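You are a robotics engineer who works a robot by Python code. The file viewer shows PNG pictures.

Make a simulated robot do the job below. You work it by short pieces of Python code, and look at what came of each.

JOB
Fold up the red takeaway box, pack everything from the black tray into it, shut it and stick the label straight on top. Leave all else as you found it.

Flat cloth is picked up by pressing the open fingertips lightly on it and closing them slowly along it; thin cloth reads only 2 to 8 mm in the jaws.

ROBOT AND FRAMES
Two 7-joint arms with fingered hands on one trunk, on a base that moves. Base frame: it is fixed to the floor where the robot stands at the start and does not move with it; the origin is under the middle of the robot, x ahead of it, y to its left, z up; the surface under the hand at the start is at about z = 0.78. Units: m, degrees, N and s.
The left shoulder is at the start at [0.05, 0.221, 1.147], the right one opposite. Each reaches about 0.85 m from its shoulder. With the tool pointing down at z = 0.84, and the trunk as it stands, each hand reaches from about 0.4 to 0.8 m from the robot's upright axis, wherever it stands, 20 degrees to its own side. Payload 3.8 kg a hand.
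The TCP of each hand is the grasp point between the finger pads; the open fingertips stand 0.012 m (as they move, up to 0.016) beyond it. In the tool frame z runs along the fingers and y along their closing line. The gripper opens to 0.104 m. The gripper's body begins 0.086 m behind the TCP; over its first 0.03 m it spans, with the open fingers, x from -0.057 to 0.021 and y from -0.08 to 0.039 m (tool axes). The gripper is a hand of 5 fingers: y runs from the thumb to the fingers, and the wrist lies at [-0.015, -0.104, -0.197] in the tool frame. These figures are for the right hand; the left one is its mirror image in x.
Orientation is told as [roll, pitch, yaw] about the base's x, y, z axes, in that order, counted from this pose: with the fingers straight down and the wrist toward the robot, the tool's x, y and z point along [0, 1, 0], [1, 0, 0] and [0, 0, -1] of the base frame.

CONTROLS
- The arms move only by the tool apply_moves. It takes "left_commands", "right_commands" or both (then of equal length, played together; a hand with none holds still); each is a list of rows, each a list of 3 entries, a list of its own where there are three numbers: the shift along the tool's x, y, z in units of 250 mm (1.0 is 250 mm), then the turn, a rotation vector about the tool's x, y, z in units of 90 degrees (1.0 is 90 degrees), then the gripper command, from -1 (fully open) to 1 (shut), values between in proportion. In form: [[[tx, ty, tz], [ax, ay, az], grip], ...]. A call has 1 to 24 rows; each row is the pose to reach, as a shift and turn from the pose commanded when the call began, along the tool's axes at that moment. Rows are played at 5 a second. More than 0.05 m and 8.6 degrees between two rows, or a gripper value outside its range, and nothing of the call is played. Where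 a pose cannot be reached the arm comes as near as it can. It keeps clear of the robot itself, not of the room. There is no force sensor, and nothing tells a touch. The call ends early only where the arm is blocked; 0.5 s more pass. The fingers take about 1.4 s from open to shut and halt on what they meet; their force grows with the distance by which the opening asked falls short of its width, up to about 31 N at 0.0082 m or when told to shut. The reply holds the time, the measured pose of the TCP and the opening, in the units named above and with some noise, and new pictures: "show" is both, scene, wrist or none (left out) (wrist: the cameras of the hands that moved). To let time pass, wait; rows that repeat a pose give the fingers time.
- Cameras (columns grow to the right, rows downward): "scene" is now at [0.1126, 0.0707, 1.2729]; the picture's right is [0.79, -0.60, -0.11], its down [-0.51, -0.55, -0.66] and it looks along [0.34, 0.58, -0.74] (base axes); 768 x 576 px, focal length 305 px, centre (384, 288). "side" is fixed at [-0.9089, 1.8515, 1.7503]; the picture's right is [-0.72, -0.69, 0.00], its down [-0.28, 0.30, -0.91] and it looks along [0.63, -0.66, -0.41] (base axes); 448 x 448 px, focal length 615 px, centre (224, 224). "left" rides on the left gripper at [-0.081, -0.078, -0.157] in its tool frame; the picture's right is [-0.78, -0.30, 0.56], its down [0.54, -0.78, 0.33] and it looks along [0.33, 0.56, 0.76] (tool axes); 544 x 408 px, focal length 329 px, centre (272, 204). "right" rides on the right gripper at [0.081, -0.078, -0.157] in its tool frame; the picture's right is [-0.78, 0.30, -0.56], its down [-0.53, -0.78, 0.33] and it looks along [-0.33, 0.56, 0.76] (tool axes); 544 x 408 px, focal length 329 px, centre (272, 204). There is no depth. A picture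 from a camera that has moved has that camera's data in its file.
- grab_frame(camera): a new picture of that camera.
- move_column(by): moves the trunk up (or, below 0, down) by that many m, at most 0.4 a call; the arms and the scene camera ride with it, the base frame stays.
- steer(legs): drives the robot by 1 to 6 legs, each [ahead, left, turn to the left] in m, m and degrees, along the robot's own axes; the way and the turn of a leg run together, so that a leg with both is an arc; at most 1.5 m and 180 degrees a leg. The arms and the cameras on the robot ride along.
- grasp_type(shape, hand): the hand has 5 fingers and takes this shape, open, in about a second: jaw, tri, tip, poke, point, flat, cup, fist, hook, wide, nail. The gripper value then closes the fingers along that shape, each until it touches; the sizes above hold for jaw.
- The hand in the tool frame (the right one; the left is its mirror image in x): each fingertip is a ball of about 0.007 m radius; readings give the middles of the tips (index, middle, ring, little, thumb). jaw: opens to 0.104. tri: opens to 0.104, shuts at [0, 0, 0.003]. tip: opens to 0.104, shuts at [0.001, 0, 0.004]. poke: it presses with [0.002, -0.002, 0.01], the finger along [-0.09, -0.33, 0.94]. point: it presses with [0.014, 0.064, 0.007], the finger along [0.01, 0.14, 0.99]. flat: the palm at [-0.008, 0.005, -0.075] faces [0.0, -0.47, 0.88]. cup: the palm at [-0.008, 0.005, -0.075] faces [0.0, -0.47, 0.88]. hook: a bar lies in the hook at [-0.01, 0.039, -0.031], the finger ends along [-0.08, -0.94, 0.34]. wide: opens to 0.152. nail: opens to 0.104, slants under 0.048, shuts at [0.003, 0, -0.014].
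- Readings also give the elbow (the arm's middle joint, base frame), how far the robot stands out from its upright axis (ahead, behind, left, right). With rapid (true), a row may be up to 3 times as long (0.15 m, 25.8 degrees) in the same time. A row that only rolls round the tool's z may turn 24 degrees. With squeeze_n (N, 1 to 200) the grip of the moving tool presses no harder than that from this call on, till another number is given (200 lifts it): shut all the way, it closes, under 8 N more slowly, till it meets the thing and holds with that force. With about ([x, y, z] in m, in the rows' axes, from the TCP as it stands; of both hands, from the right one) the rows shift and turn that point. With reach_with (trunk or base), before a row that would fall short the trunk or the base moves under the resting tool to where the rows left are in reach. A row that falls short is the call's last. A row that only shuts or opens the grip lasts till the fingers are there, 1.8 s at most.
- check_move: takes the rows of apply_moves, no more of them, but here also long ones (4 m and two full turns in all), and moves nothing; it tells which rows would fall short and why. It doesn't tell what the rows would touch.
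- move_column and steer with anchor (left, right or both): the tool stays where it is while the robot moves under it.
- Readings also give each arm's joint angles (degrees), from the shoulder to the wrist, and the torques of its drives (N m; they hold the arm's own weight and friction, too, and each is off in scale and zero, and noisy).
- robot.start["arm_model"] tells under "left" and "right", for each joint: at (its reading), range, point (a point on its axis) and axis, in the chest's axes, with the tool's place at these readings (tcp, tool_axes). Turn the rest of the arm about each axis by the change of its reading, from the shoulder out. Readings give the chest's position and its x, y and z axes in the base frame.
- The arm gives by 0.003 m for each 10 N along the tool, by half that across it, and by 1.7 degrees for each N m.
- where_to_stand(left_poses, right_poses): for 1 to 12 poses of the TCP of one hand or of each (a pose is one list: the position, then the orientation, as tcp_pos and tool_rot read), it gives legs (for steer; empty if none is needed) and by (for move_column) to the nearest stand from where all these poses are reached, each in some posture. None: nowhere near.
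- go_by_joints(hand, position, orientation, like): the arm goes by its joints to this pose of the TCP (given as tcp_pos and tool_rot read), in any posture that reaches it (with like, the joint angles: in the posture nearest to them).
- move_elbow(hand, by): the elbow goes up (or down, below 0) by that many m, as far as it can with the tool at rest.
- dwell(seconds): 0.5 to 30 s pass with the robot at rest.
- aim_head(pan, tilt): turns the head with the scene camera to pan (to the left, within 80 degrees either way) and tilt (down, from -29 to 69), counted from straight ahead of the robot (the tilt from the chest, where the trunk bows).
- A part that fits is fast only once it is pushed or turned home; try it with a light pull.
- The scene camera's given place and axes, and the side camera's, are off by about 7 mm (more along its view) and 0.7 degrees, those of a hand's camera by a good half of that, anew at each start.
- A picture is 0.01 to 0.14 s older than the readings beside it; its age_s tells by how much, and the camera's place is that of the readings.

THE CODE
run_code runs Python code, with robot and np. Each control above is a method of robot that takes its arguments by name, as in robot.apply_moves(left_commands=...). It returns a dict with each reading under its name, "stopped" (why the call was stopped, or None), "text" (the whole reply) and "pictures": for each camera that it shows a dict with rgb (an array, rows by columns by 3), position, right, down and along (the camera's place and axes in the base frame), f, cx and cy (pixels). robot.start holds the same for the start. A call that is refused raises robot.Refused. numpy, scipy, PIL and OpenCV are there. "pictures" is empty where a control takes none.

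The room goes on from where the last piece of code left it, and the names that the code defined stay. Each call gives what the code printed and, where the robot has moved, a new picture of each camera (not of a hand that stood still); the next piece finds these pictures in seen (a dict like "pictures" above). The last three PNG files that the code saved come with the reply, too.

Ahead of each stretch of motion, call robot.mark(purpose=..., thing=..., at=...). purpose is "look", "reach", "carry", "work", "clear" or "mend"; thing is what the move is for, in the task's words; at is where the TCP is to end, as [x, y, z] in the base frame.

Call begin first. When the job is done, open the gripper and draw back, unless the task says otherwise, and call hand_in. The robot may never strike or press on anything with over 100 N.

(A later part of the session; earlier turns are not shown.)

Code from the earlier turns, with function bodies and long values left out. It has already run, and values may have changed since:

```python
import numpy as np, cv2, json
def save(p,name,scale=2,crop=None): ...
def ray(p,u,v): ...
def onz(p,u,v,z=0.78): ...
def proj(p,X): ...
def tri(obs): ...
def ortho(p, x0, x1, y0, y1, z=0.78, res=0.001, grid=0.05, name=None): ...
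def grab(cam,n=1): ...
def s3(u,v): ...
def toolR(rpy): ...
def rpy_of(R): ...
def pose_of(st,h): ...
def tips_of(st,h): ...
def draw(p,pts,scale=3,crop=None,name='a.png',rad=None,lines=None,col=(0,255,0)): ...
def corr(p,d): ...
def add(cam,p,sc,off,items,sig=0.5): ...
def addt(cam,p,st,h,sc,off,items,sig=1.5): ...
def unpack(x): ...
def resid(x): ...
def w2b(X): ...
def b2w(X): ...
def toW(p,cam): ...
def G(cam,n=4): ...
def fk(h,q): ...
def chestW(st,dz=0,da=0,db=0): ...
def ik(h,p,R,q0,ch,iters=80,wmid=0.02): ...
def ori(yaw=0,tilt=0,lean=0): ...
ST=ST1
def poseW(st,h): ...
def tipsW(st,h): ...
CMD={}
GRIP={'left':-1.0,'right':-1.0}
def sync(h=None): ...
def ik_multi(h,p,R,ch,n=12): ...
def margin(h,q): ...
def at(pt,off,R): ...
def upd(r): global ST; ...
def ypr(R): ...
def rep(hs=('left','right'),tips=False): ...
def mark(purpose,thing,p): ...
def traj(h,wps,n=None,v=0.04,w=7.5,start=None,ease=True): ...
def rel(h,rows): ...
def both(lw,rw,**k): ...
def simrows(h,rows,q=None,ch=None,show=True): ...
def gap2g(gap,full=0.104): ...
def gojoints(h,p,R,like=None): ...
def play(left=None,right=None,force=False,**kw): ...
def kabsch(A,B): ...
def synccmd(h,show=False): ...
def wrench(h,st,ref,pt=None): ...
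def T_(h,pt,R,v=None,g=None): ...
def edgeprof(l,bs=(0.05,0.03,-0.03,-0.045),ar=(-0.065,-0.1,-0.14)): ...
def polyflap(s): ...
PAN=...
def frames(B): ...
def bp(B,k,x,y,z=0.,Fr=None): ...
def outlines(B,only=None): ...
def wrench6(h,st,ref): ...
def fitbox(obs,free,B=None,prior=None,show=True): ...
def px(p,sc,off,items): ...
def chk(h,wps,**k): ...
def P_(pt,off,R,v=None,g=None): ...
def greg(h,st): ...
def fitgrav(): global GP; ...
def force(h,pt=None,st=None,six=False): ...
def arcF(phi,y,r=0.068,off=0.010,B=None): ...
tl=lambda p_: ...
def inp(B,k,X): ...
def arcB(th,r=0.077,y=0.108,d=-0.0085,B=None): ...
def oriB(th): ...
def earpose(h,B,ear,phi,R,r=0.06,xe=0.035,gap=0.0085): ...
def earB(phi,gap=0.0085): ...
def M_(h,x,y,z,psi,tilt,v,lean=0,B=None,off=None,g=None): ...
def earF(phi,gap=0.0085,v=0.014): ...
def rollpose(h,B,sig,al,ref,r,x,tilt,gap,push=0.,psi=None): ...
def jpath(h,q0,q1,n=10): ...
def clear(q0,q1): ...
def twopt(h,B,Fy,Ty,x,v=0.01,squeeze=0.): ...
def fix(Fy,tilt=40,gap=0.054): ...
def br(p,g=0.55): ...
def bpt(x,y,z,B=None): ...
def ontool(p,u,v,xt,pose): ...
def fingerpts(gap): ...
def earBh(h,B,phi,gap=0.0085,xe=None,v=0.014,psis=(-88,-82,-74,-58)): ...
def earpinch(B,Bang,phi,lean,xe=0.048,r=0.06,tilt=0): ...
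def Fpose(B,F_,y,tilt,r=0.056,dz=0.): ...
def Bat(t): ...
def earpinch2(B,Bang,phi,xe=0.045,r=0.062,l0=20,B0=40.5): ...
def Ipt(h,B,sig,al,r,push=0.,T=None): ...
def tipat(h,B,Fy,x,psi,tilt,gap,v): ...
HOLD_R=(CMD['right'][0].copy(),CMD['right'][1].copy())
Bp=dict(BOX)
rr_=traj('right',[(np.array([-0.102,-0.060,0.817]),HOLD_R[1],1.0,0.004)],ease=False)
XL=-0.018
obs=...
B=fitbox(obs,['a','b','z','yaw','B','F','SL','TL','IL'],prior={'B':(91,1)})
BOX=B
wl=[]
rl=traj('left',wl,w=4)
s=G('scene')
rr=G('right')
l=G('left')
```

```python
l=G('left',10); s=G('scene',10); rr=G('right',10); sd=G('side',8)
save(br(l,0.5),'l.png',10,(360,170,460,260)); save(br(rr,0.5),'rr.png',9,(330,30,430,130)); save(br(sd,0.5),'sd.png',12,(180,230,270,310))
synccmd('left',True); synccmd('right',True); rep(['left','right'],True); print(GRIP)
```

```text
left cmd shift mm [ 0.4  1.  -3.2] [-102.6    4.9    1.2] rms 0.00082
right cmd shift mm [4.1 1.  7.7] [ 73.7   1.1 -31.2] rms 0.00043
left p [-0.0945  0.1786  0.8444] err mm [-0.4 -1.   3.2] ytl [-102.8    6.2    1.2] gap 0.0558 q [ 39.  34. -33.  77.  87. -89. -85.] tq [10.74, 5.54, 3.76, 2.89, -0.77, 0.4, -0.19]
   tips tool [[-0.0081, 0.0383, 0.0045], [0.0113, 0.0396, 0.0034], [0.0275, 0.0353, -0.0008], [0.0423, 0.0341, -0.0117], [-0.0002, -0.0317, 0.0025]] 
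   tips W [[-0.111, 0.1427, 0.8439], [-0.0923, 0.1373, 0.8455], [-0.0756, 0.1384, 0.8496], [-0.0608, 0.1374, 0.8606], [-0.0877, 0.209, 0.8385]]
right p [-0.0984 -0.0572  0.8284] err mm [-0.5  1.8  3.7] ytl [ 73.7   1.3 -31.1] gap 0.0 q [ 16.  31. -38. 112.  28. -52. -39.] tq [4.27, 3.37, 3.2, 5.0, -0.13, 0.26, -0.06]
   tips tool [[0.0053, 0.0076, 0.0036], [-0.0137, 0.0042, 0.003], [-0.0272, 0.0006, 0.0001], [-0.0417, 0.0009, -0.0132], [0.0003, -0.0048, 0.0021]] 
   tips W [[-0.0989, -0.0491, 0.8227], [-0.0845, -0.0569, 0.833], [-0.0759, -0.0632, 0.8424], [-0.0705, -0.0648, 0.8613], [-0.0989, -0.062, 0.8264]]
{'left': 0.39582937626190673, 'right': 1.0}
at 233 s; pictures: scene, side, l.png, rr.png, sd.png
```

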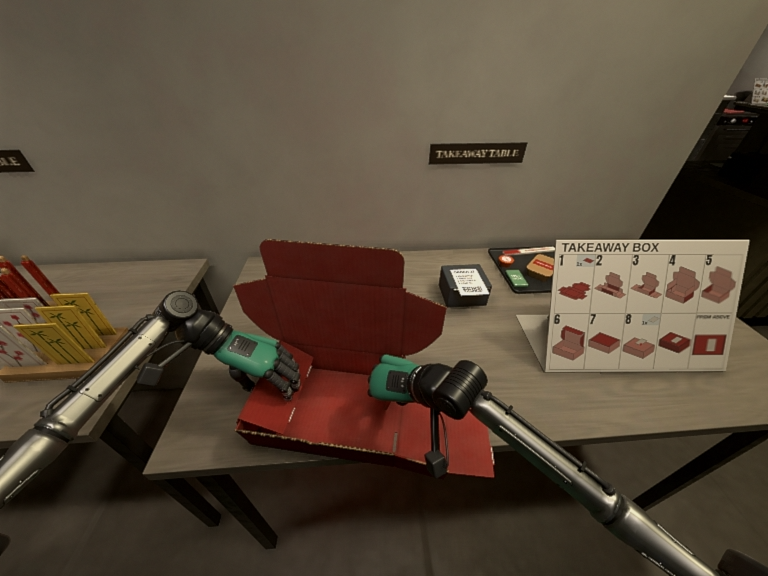

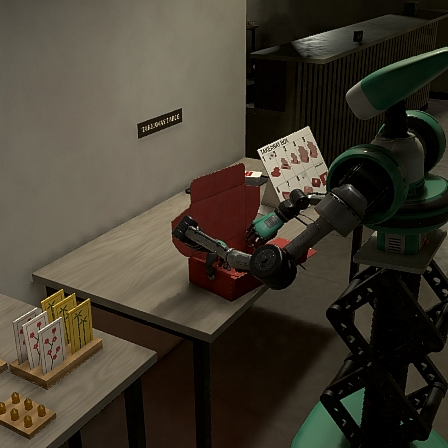

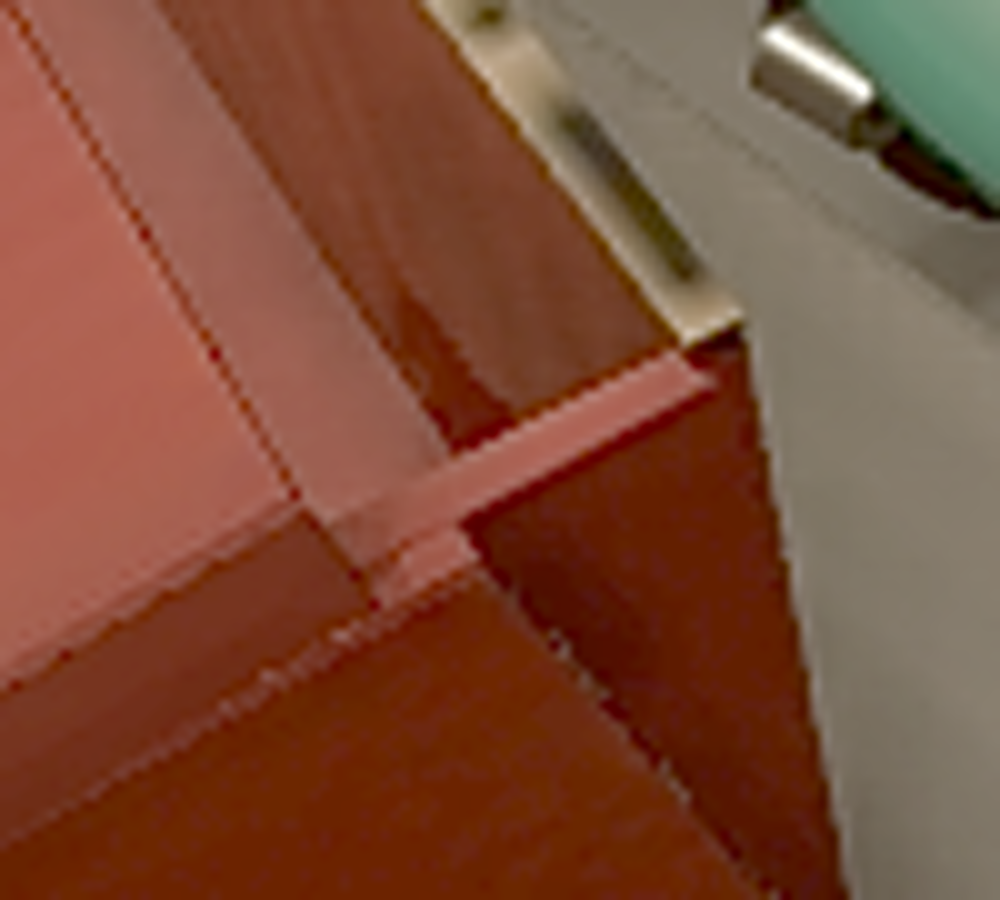

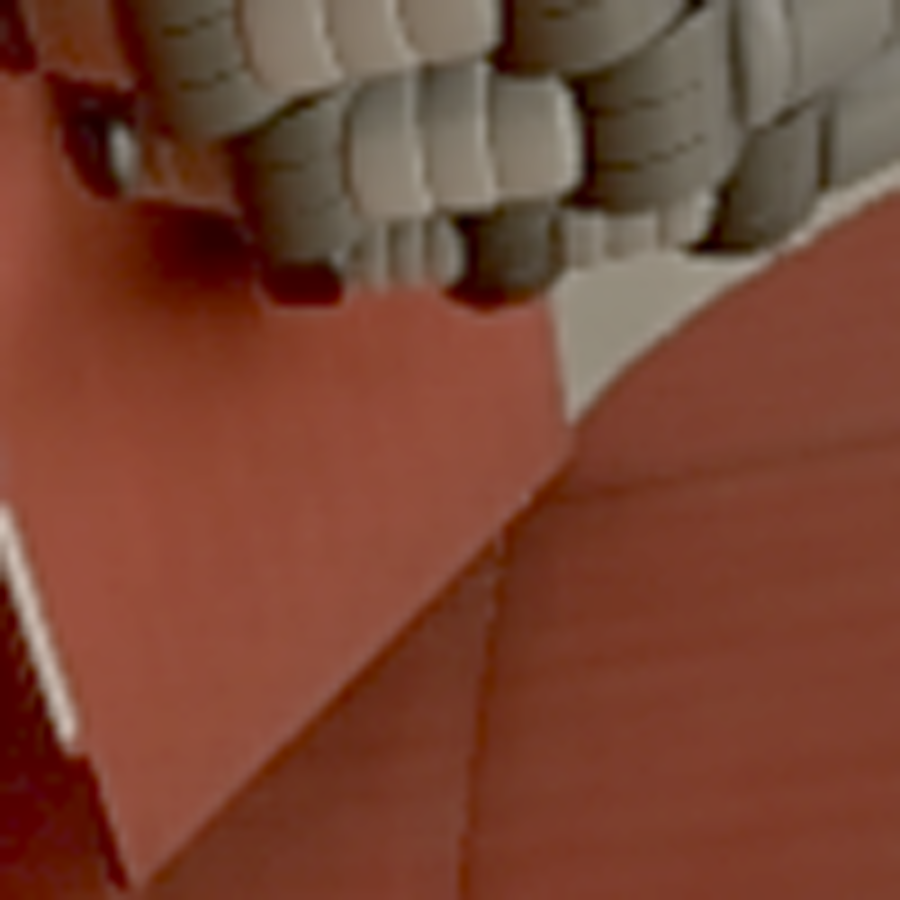

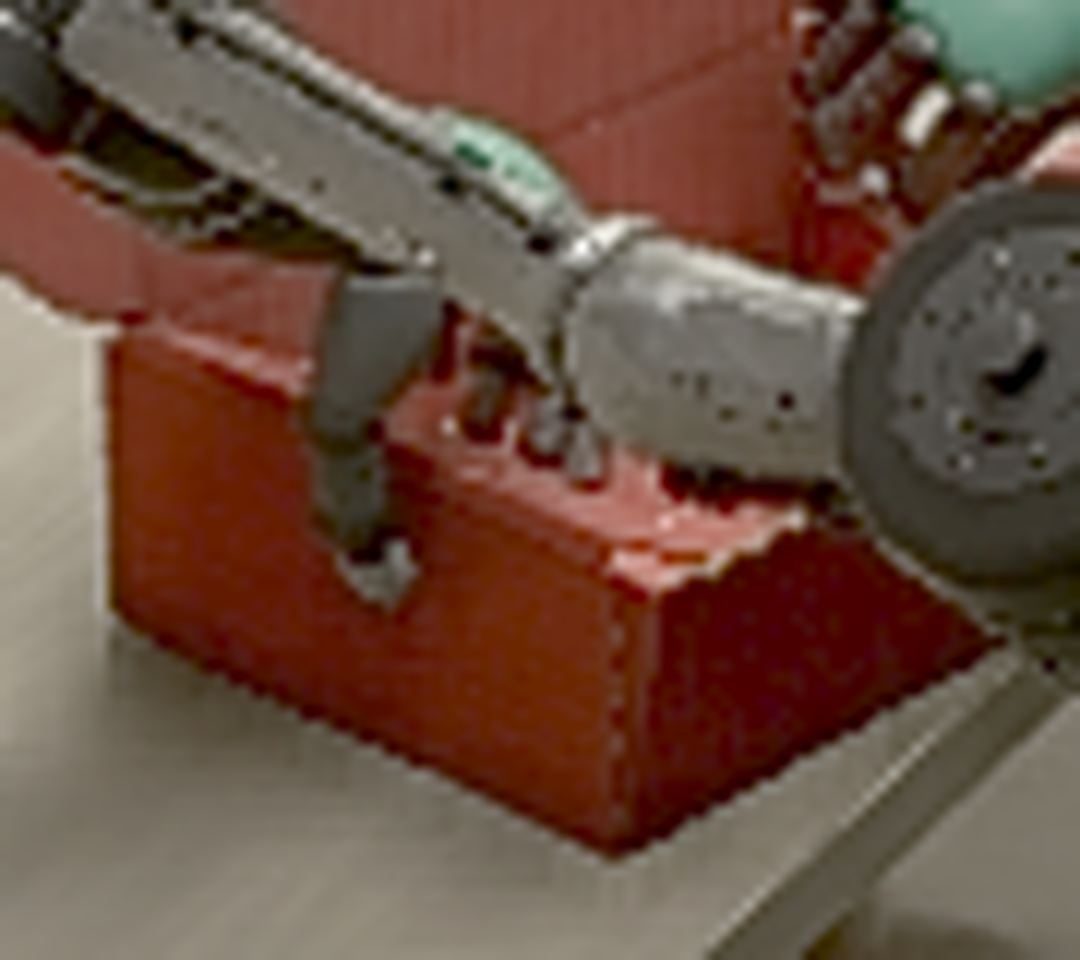

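```python
rr_=traj('right',[(np.array([-0.1005,-0.060,0.818]),HOLD_R[1],1.0,0.004)],ease=False)
XL=-0.02
pts=[((0.073,0.068),(0.150,0.060),0.006),((0.071,0.094),(0.152,0.084),0.01),((0.072,0.097),(0.148,0.103),0.006),((0.073,0.097),(0.133,0.104),0.005),((0.073,0.080),(0.133,0.079),0.004)]
wl=[twopt('left',Bp,Fy,Ty,XL,v) for Fy,Ty,v in pts]
for w in wl: print(ypr(w[1]),round((1-w[2])/2*0.104,3))
rl=traj('left',wl[:4],w=4); rl+=[rl[-1]]; rl+=traj('left',wl[4:],w=4,start=rl[-1]); print(len(rl))
mark('mend','press the top of the left side wall down',rl[-1][0])
play(left=rl,right=rr_)
rep(['left','right']); print(force('right'),force('left'))
s=G('scene');rr=G('right');l=G('left',8);sd=G('side'); save(br(l),'l.png',2);save(s,'s.png',5,(190,310,400,490));save(br(l,0.5),'l2.png',6,(300,130,480,300))
print(inp(Bp,'base',tipsW(ST,'left')).round(4))
```

```text
[-102.1    5.9    0. ] 0.062
[-102.1    7.     0. ] 0.067
[-102.1   -4.5    0. ] 0.061
[-102.1   -6.7    0. ] 0.045
[-102.1    1.     0. ] 0.045
18
left p [-0.1042  0.1633  0.8816] err mm [-1.5 -3.8 17.4] ytl [-101.8   -0.6    0.5] gap 0.0453 q [ 41.  36. -35.  86.  83. -90. -74.] tq [0.35, 6.09, -2.2, -2.13, -2.44, -0.08, -0.57]
right p [-0.0996 -0.0586  0.827 ] err mm [0.9 1.4 9. ] ytl [ 74.1   0.8 -31.5] gap 0.0 q [ 16.  31. -39. 111.  28. -52. -39.] tq [0.19, 4.21, -0.82, 2.93, 0.75, -1.23, 0.25]
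[ 3.5 -0.5 13.2] [-1.9 -1.6 29. ]
[[-0.027   0.0686  0.0961]
 [-0.0089  0.0689  0.0955]
 [ 0.0062  0.0688  0.0997]
 [ 0.0224  0.0658  0.1133]
 [-0.0218  0.1264  0.0983]]
at 237 s; pictures: scene, left, side, l.png, s.png, l2.png
```

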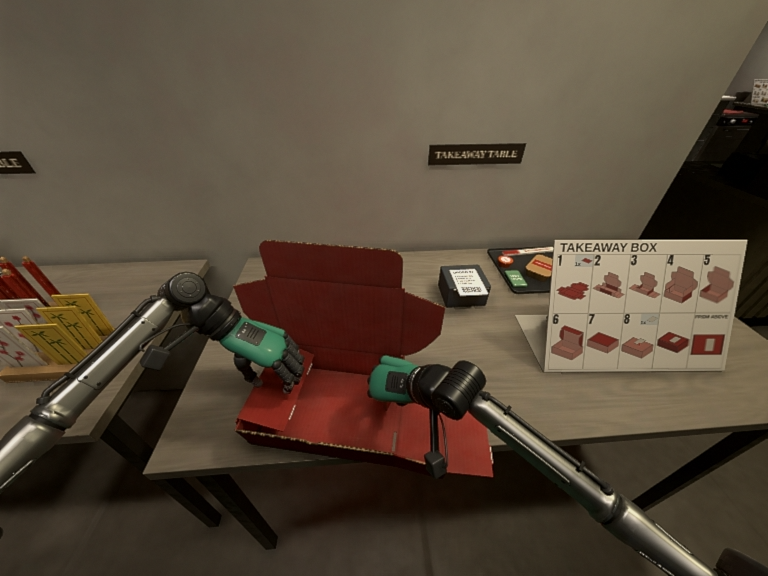

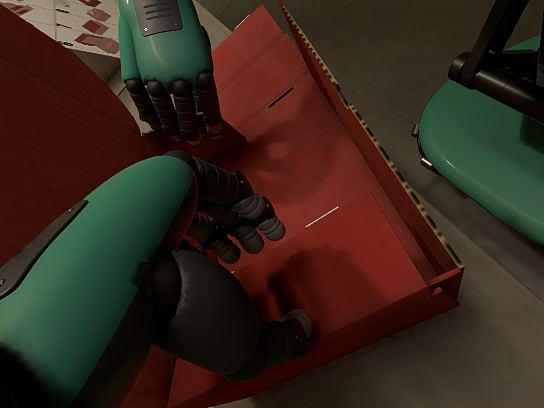

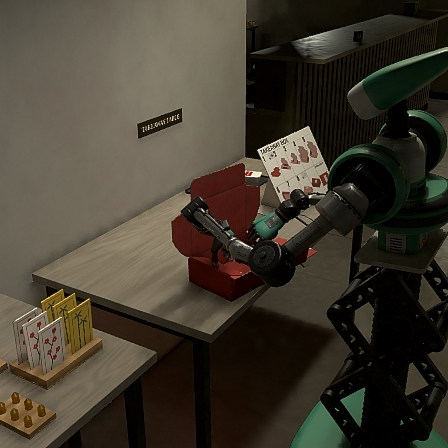

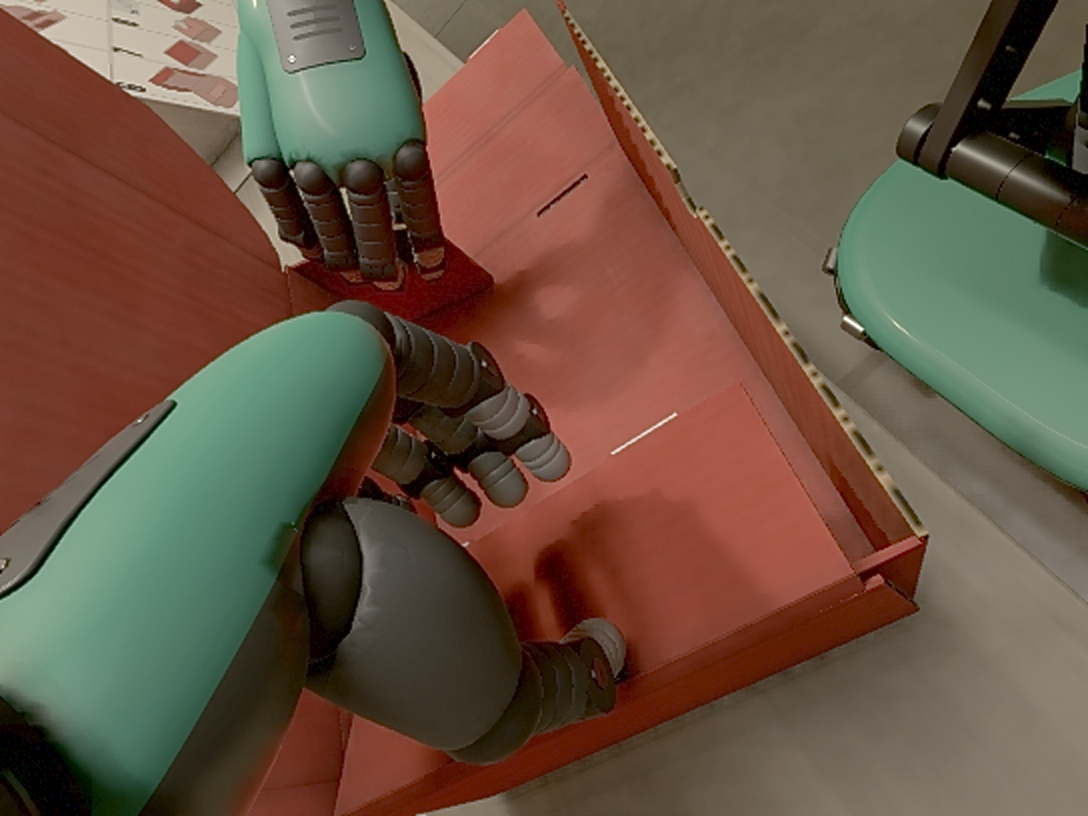

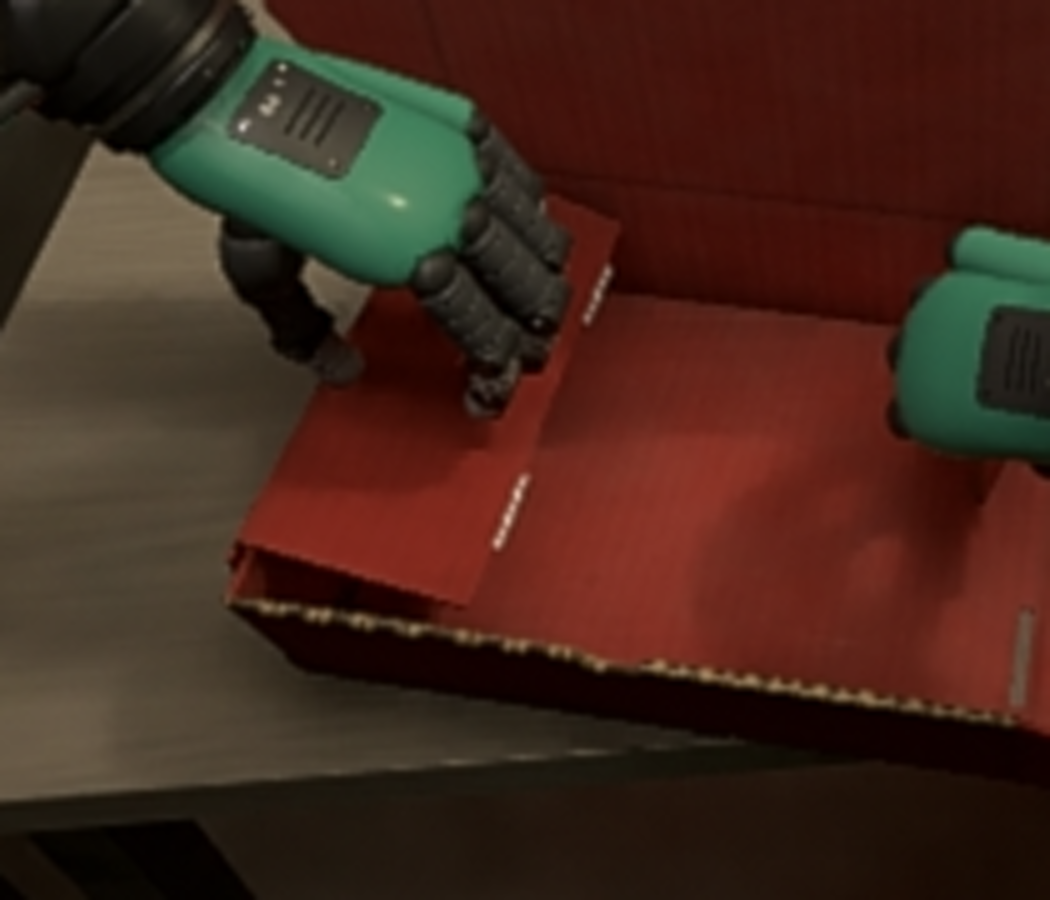

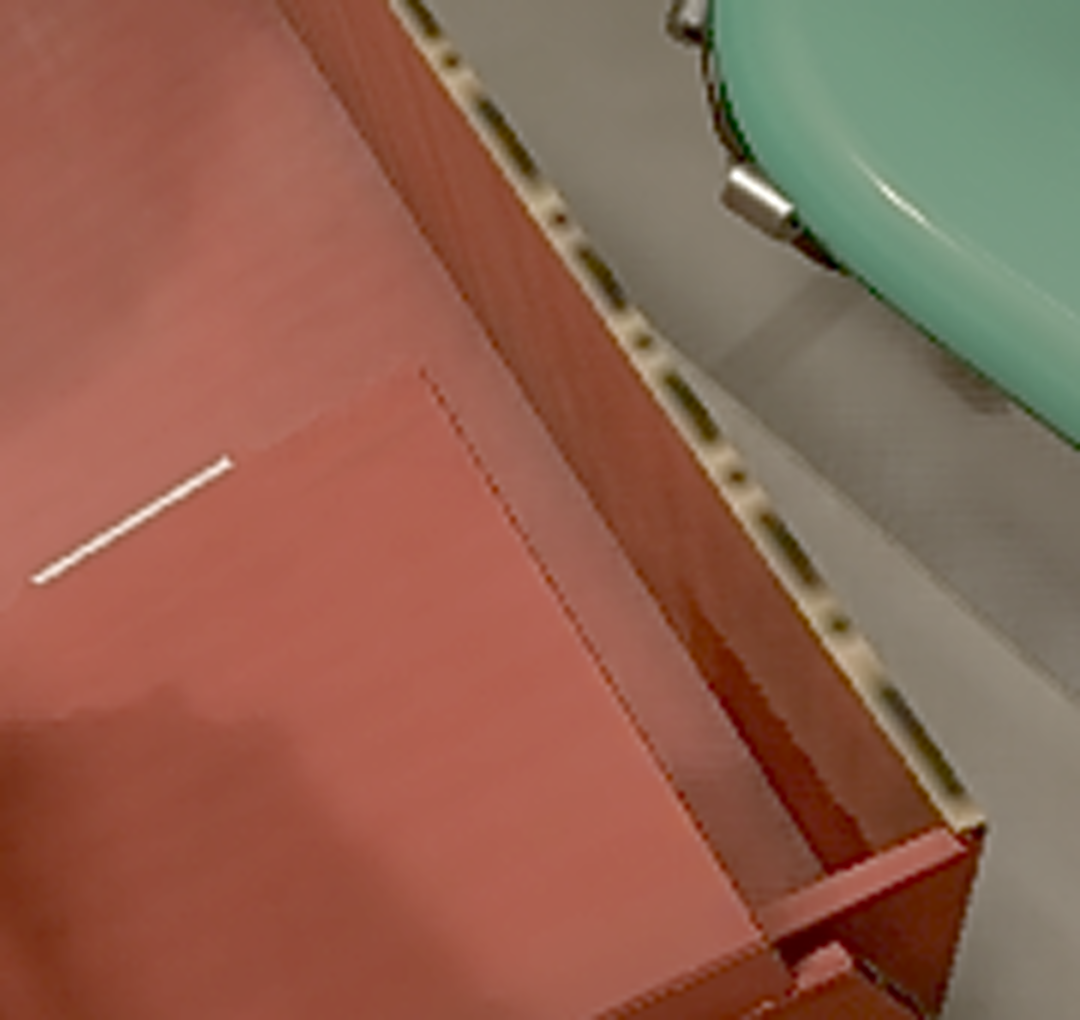

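```python
s=G('scene',3); l=G('left',3); rr=G('right',3); sd=G('side',3)
save(s,'s.png',2,(200,150,620,520)); save(l,'l.png',2); save(rr,'r.png',2)
rep(['left','right'],True)
print(BOX)
import inspect
```

```text
left p [-0.1042  0.1633  0.8816] err mm [-1.5 -3.8 17.4] ytl [-101.8   -0.6    0.5] gap 0.0453 q [ 41.  36. -35.  86.  83. -90. -74.] tq [0.35, 6.09, -2.2, -2.13, -2.44, -0.08, -0.57]
   tips tool [[-0.0065, 0.03, 0.0039], [0.0116, 0.0298, 0.0047], [0.0267, 0.0299, 0.0006], [0.043, 0.0328, -0.0129], [-0.001, -0.0278, 0.0024]] 
   tips W [[-0.1166, 0.1353, 0.8773], [-0.0989, 0.1318, 0.8767], [-0.0842, 0.1286, 0.8809], [-0.069, 0.1223, 0.8945], [-0.0994, 0.1908, 0.8795]]
right p [-0.0996 -0.0586  0.827 ] err mm [0.9 1.4 9. ] ytl [ 74.1   0.8 -31.5] gap 0.0 q [ 16.  31. -39. 111.  28. -52. -39.] tq [0.19, 4.21, -0.82, 2.93, 0.75, -1.23, 0.25]
   tips tool [[0.006, 0.0064, 0.0038], [-0.0137, 0.0042, 0.003], [-0.0277, 0.0009, 0.0006], [-0.0417, 0.0009, -0.0132], [0.0, -0.0047, 0.002]] 
   tips W [[-0.1009, -0.0515, 0.8207], [-0.0857, -0.0582, 0.8317], [-0.0763, -0.0643, 0.841], [-0.0718, -0.0658, 0.8601], [-0.0998, -0.0634, 0.8252]]
{'a': np.float64(-0.10512962201811368), 'b': np.float64(0.06262000727748182), 'yaw': np.float64(-12.105076074224632), 'z': np.float64(0.7823970412379577), 'roll': np.float64(0.2800759320992107), 'pitch': np.float64(-0.16014030158684092), 'F': np.float64(80.33859041506848), 'B': np.float64(90.23473698783165), 'lid': np.float64(-0.2438442482476201), 'tuck': 0.0, 'eFL': np.float64(89.82321653456687), 'eBL': np.float64(90.30241433860165), 'SL': np.float64(90.93056512134943), 'TL': np.float64(-4.866775653415165), 'IL': np.float64(106.7408540824065), 'fL': np.float64(0.9613615587601751), 'eFR': np.float64(-4.4180368282132125), 'eBR': np.float64(106.7914479196642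), 'SR': np.float64(1.4360358671769209), 'TR': 0.0, 'IR': 0.0, 'fR': 0.0}
at 237 s; pictures: s.png, l.png, r.png
```

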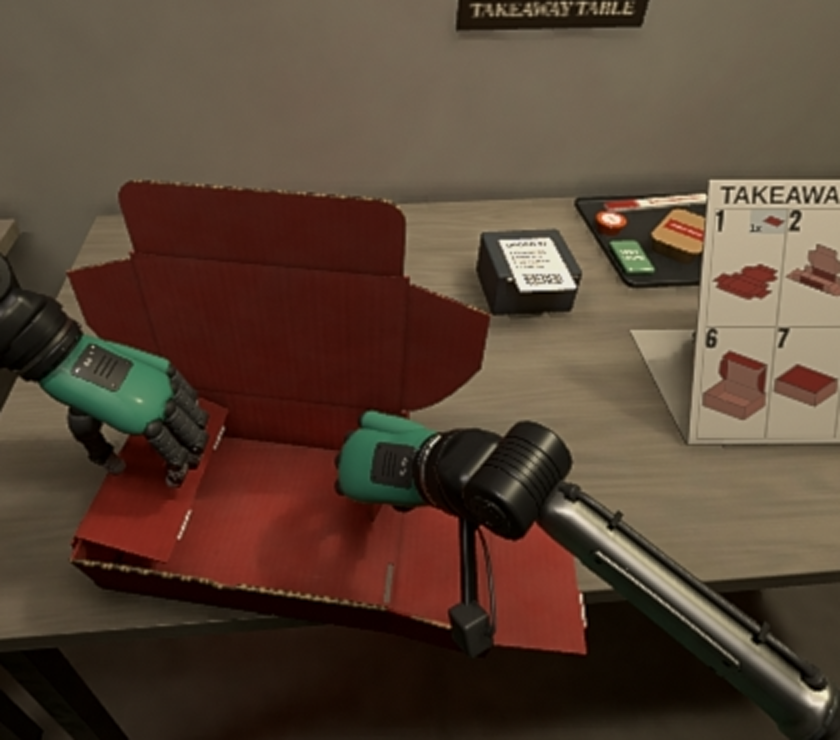

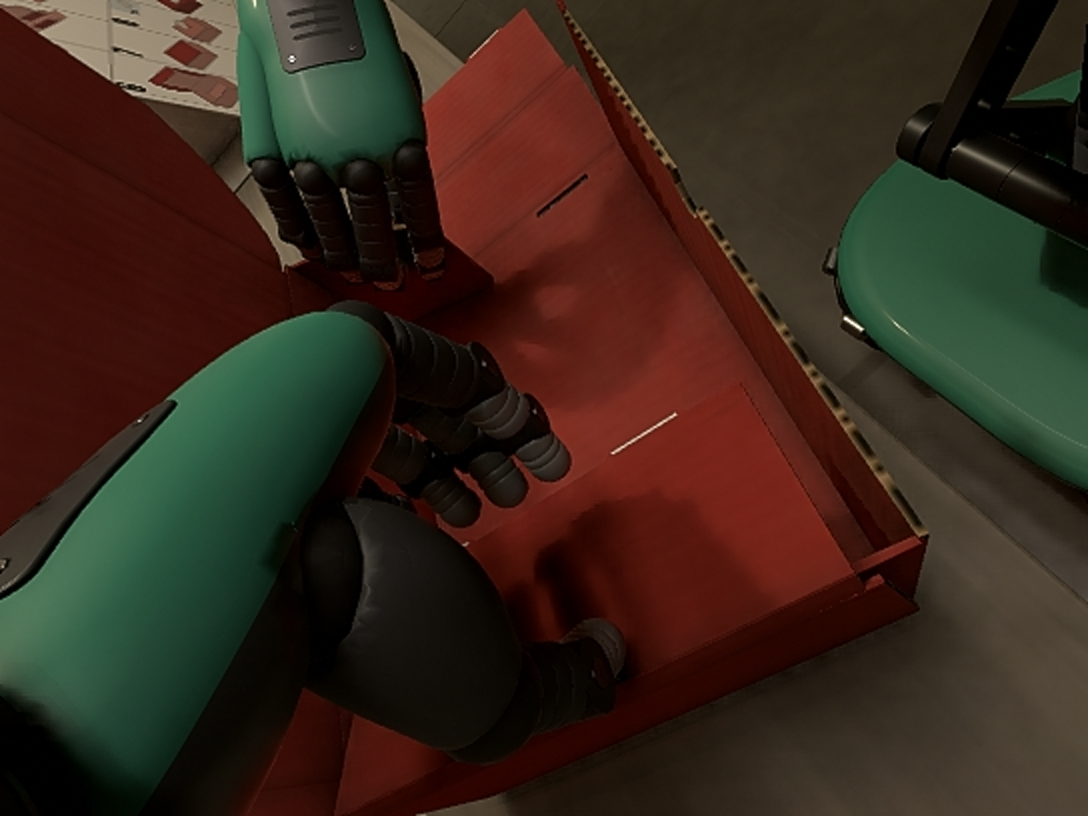

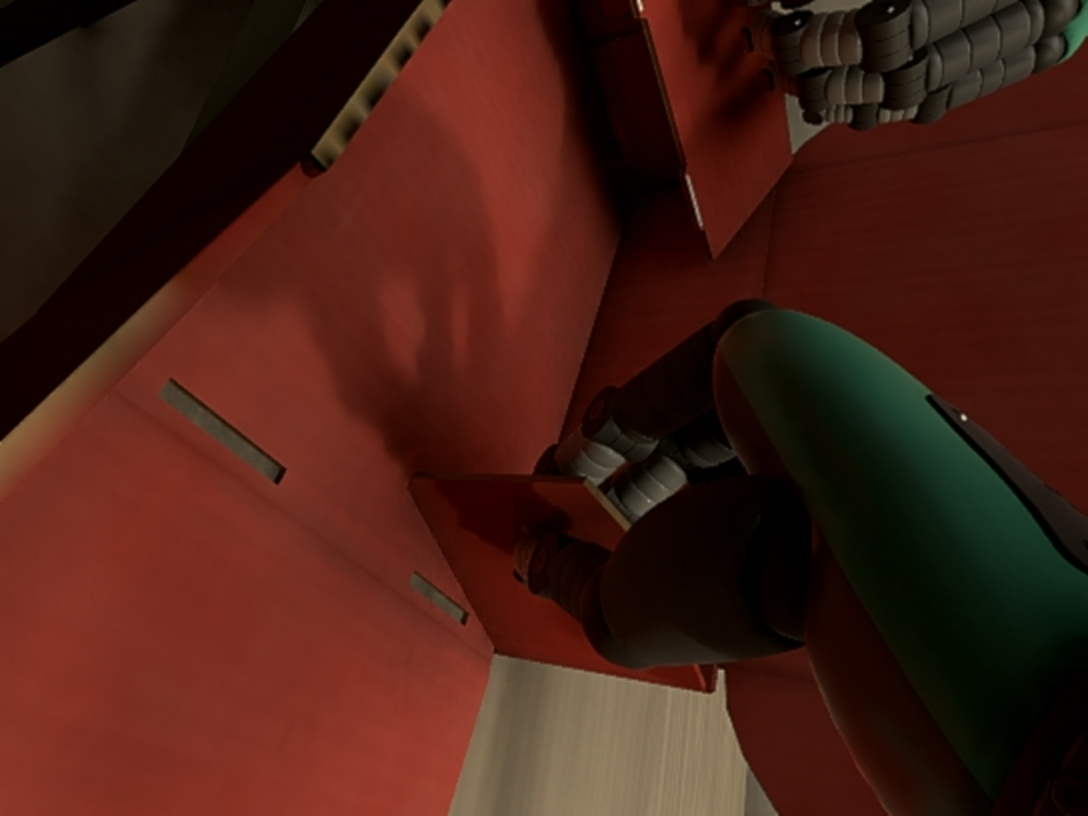

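```python
save(br(l,2.0),'l.png',7,(380,230,490,340)); save(br(rr,2.2),'r.png',5,(260,0,440,150)); save(br(sd,1.3),'sd.png',5,(140,140,340,300))
```

```text
at 237 s; pictures: l.png, r.png, sd.png
```

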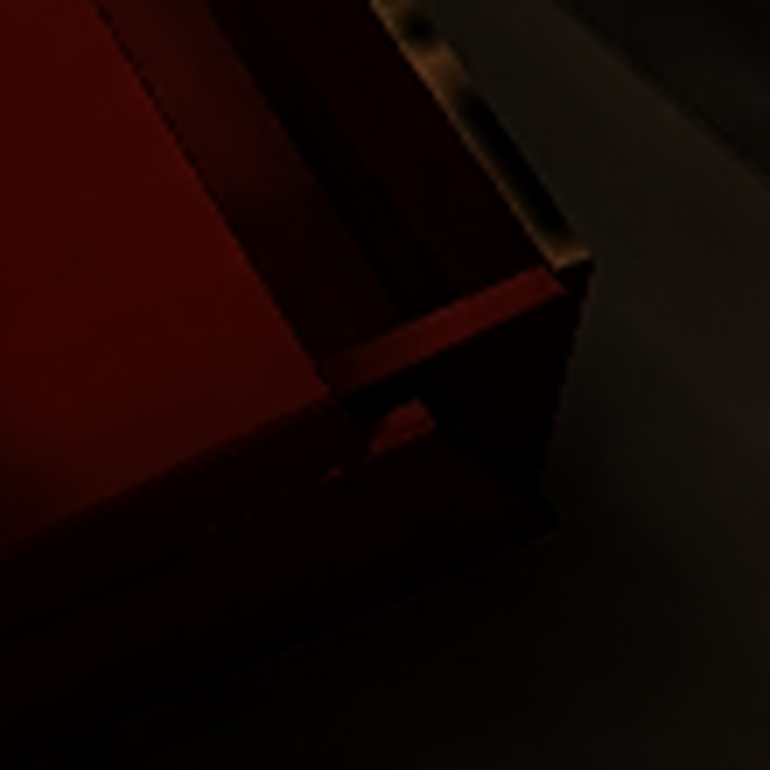

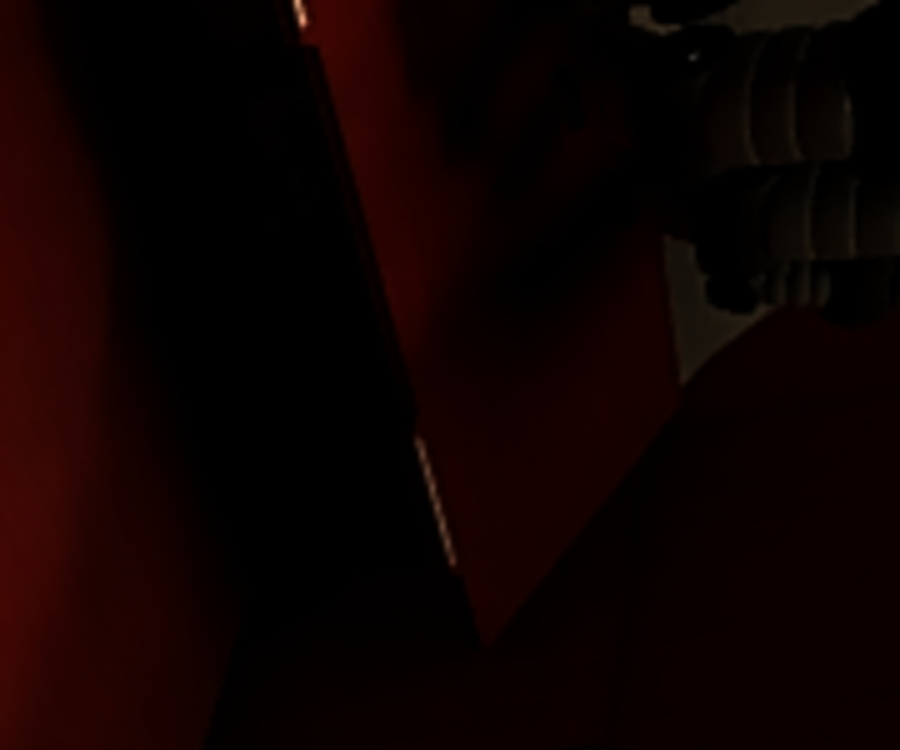

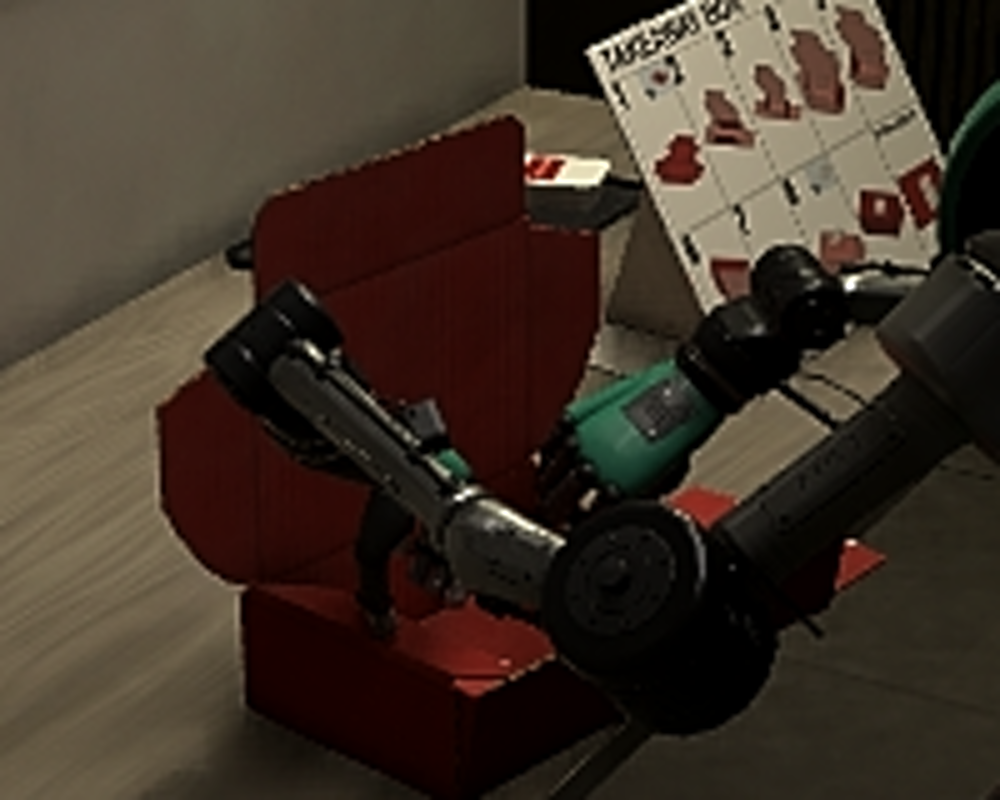

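```python
save(br(l,0.5),'l.png',8,(380,230,490,340)); save(br(rr,0.45),'r.png',5,(260,0,440,150)); save(br(s,0.55),'s.png',7,(225,330,345,450))
for k,v_ in PAN.items(): print(k,v_)
```

```text
base (None, None, None, [(-0.092, -0.138), (-0.092, 0.138), (0.092, 0.138), (0.092, -0.138)])
F ('base', (-0.092, 0), (0, 1, 0), [(0, -0.135), (-0.082, -0.135), (-0.082, -0.0105), (-0.0745, -0.0075), (-0.0715, 0), (-0.0745, 0.0075), (-0.082, 0.0105), (-0.082, 0.135), (0, 0.135)])
B ('base', (0.092, 0), (0, -1, 0), [(0, -0.135), (0.083, -0.135), (0.083, 0.135), (0, 0.135)])
lid ('B', (0.083, 0), (0, -1, 0), [(0, -0.127), (0.181, -0.127), (0.181, 0.127), (0, 0.127)])
tuck ('lid', (0.181, 0), (0, -1, 0), [(0, -0.122), (0.056, -0.122), (0.07, -0.116), (0.076, -0.102), (0.076, 0.102), (0.07, 0.116), (0.056, 0.122), (0, 0.122)])
eFL ('F', (0, 0.135), (1, 0, 0), [(-0.003, 0), (-0.003, 0.087), (-0.0637, 0.087), (-0.0765, 0.062), (-0.08, 0)])
eBL ('B', (0, 0.135), (1, 0, 0), [(0.003, 0), (0.003, 0.087), (0.0656, 0.087), (0.0768, 0.0624), (0.081, 0)])
SL ('base', (0, 0.138), (1, 0, 0), [(-0.092, 0), (-0.092, 0.083), (0.092, 0.083), (0.092, 0)])
TL ('SL', (0, 0.083), (1, 0, 0), [(-0.089, 0), (-0.089, 0.007), (0.089, 0.007), (0.089, 0)])
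IL ('TL', (0, 0.007), (1, 0, 0), [(-0.089, 0), (-0.0853, 0.0807), (-0.066, 0.0807), (-0.063, 0.0837), (-0.035, 0.0837), (-0.032, 0.0807), (0.032, 0.0807), (0.035, 0.0837), (0.063, 0.0837), (0.066, 0.0807), (0.0853, 0.0807), (0.089, 0)])
fL ('lid', (0, 0.127), (1, 0, 0), [(np.float64(0.002), np.float64(0.0)), (np.float64(0.003394982955388876), np.float64(0.012166666666666666)), (np.float64(0.007686276382231469), np.float64(0.024333333333333332)), (np.float64(0.01523811586453015), np.float64(0.0365)), (np.float64(0.026862525967279928), np.float64(0.048666666666666664)), (np.float64(0.044481199098679085), np.float64(0.06083333333333332)), (np.float64(0.075), np.float64(0.073)), (0.1465, 0.073), (0.173, 0)])
eFR ('F', (0, -0.135), (-1, 0, 0), [(-0.003, 0), (-0.003, -0.087), (-0.0637, -0.087), (-0.0765, -0.062), (-0.08, 0)])
eBR ('B', (0, -0.135), (-1, 0, 0), [(0.003, 0), (0.003, -0.087), (0.0656, -0.087), (0.0768, -0.0624), (0.081, 0)])
SR ('base', (0, -0.138), (-1, 0, 0), [(-0.092, 0), (-0.092, -0.083), (0.092, -0.083), (0.092, 0)])
TR ('SR', (0, -0.083), (-1, 0, 0), [(-0.089, 0), (-0.089, -0.007), (0.089, -0.007), (0.089, 0)])
IR ('TR', (0, -0.007), (-1, 0, 0), [(-0.089, 0), (-0.0853, -0.0807), (-0.066, -0.0807), (-0.063, -0.0837), (-0.035, -0.0837), (-0.032, -0.0807), (0.032, -0.0807), (0.035, -0.0837), (0.063, -0.0837), (0.066, -0.0807), (0.0853, -0.0807), (0.089, 0)])
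fR ('lid', (0, -0.127), (-1, 0, 0), [(np.float64(0.002), np.float64(-0.0)), (np.float64(0.003394982955388876), np.float64(-0.012166666666666666)), (np.float64(0.007686276382231469), np.float64(-0.024333333333333332)), (np.float64(0.01523811586453015), np.float64(-0.0365)), (np.float64(0.026862525967279928), np.float64(-0.048666666666666664)), (np.float64(0.044481199098679085), np.float64(-0.06083333333333332)), (np.float64(0.075), np.float64(-0.073)), (0.1465, -0.073), (0.173, 0)])
at 237 s; pictures: l.png, r.png, s.png
```

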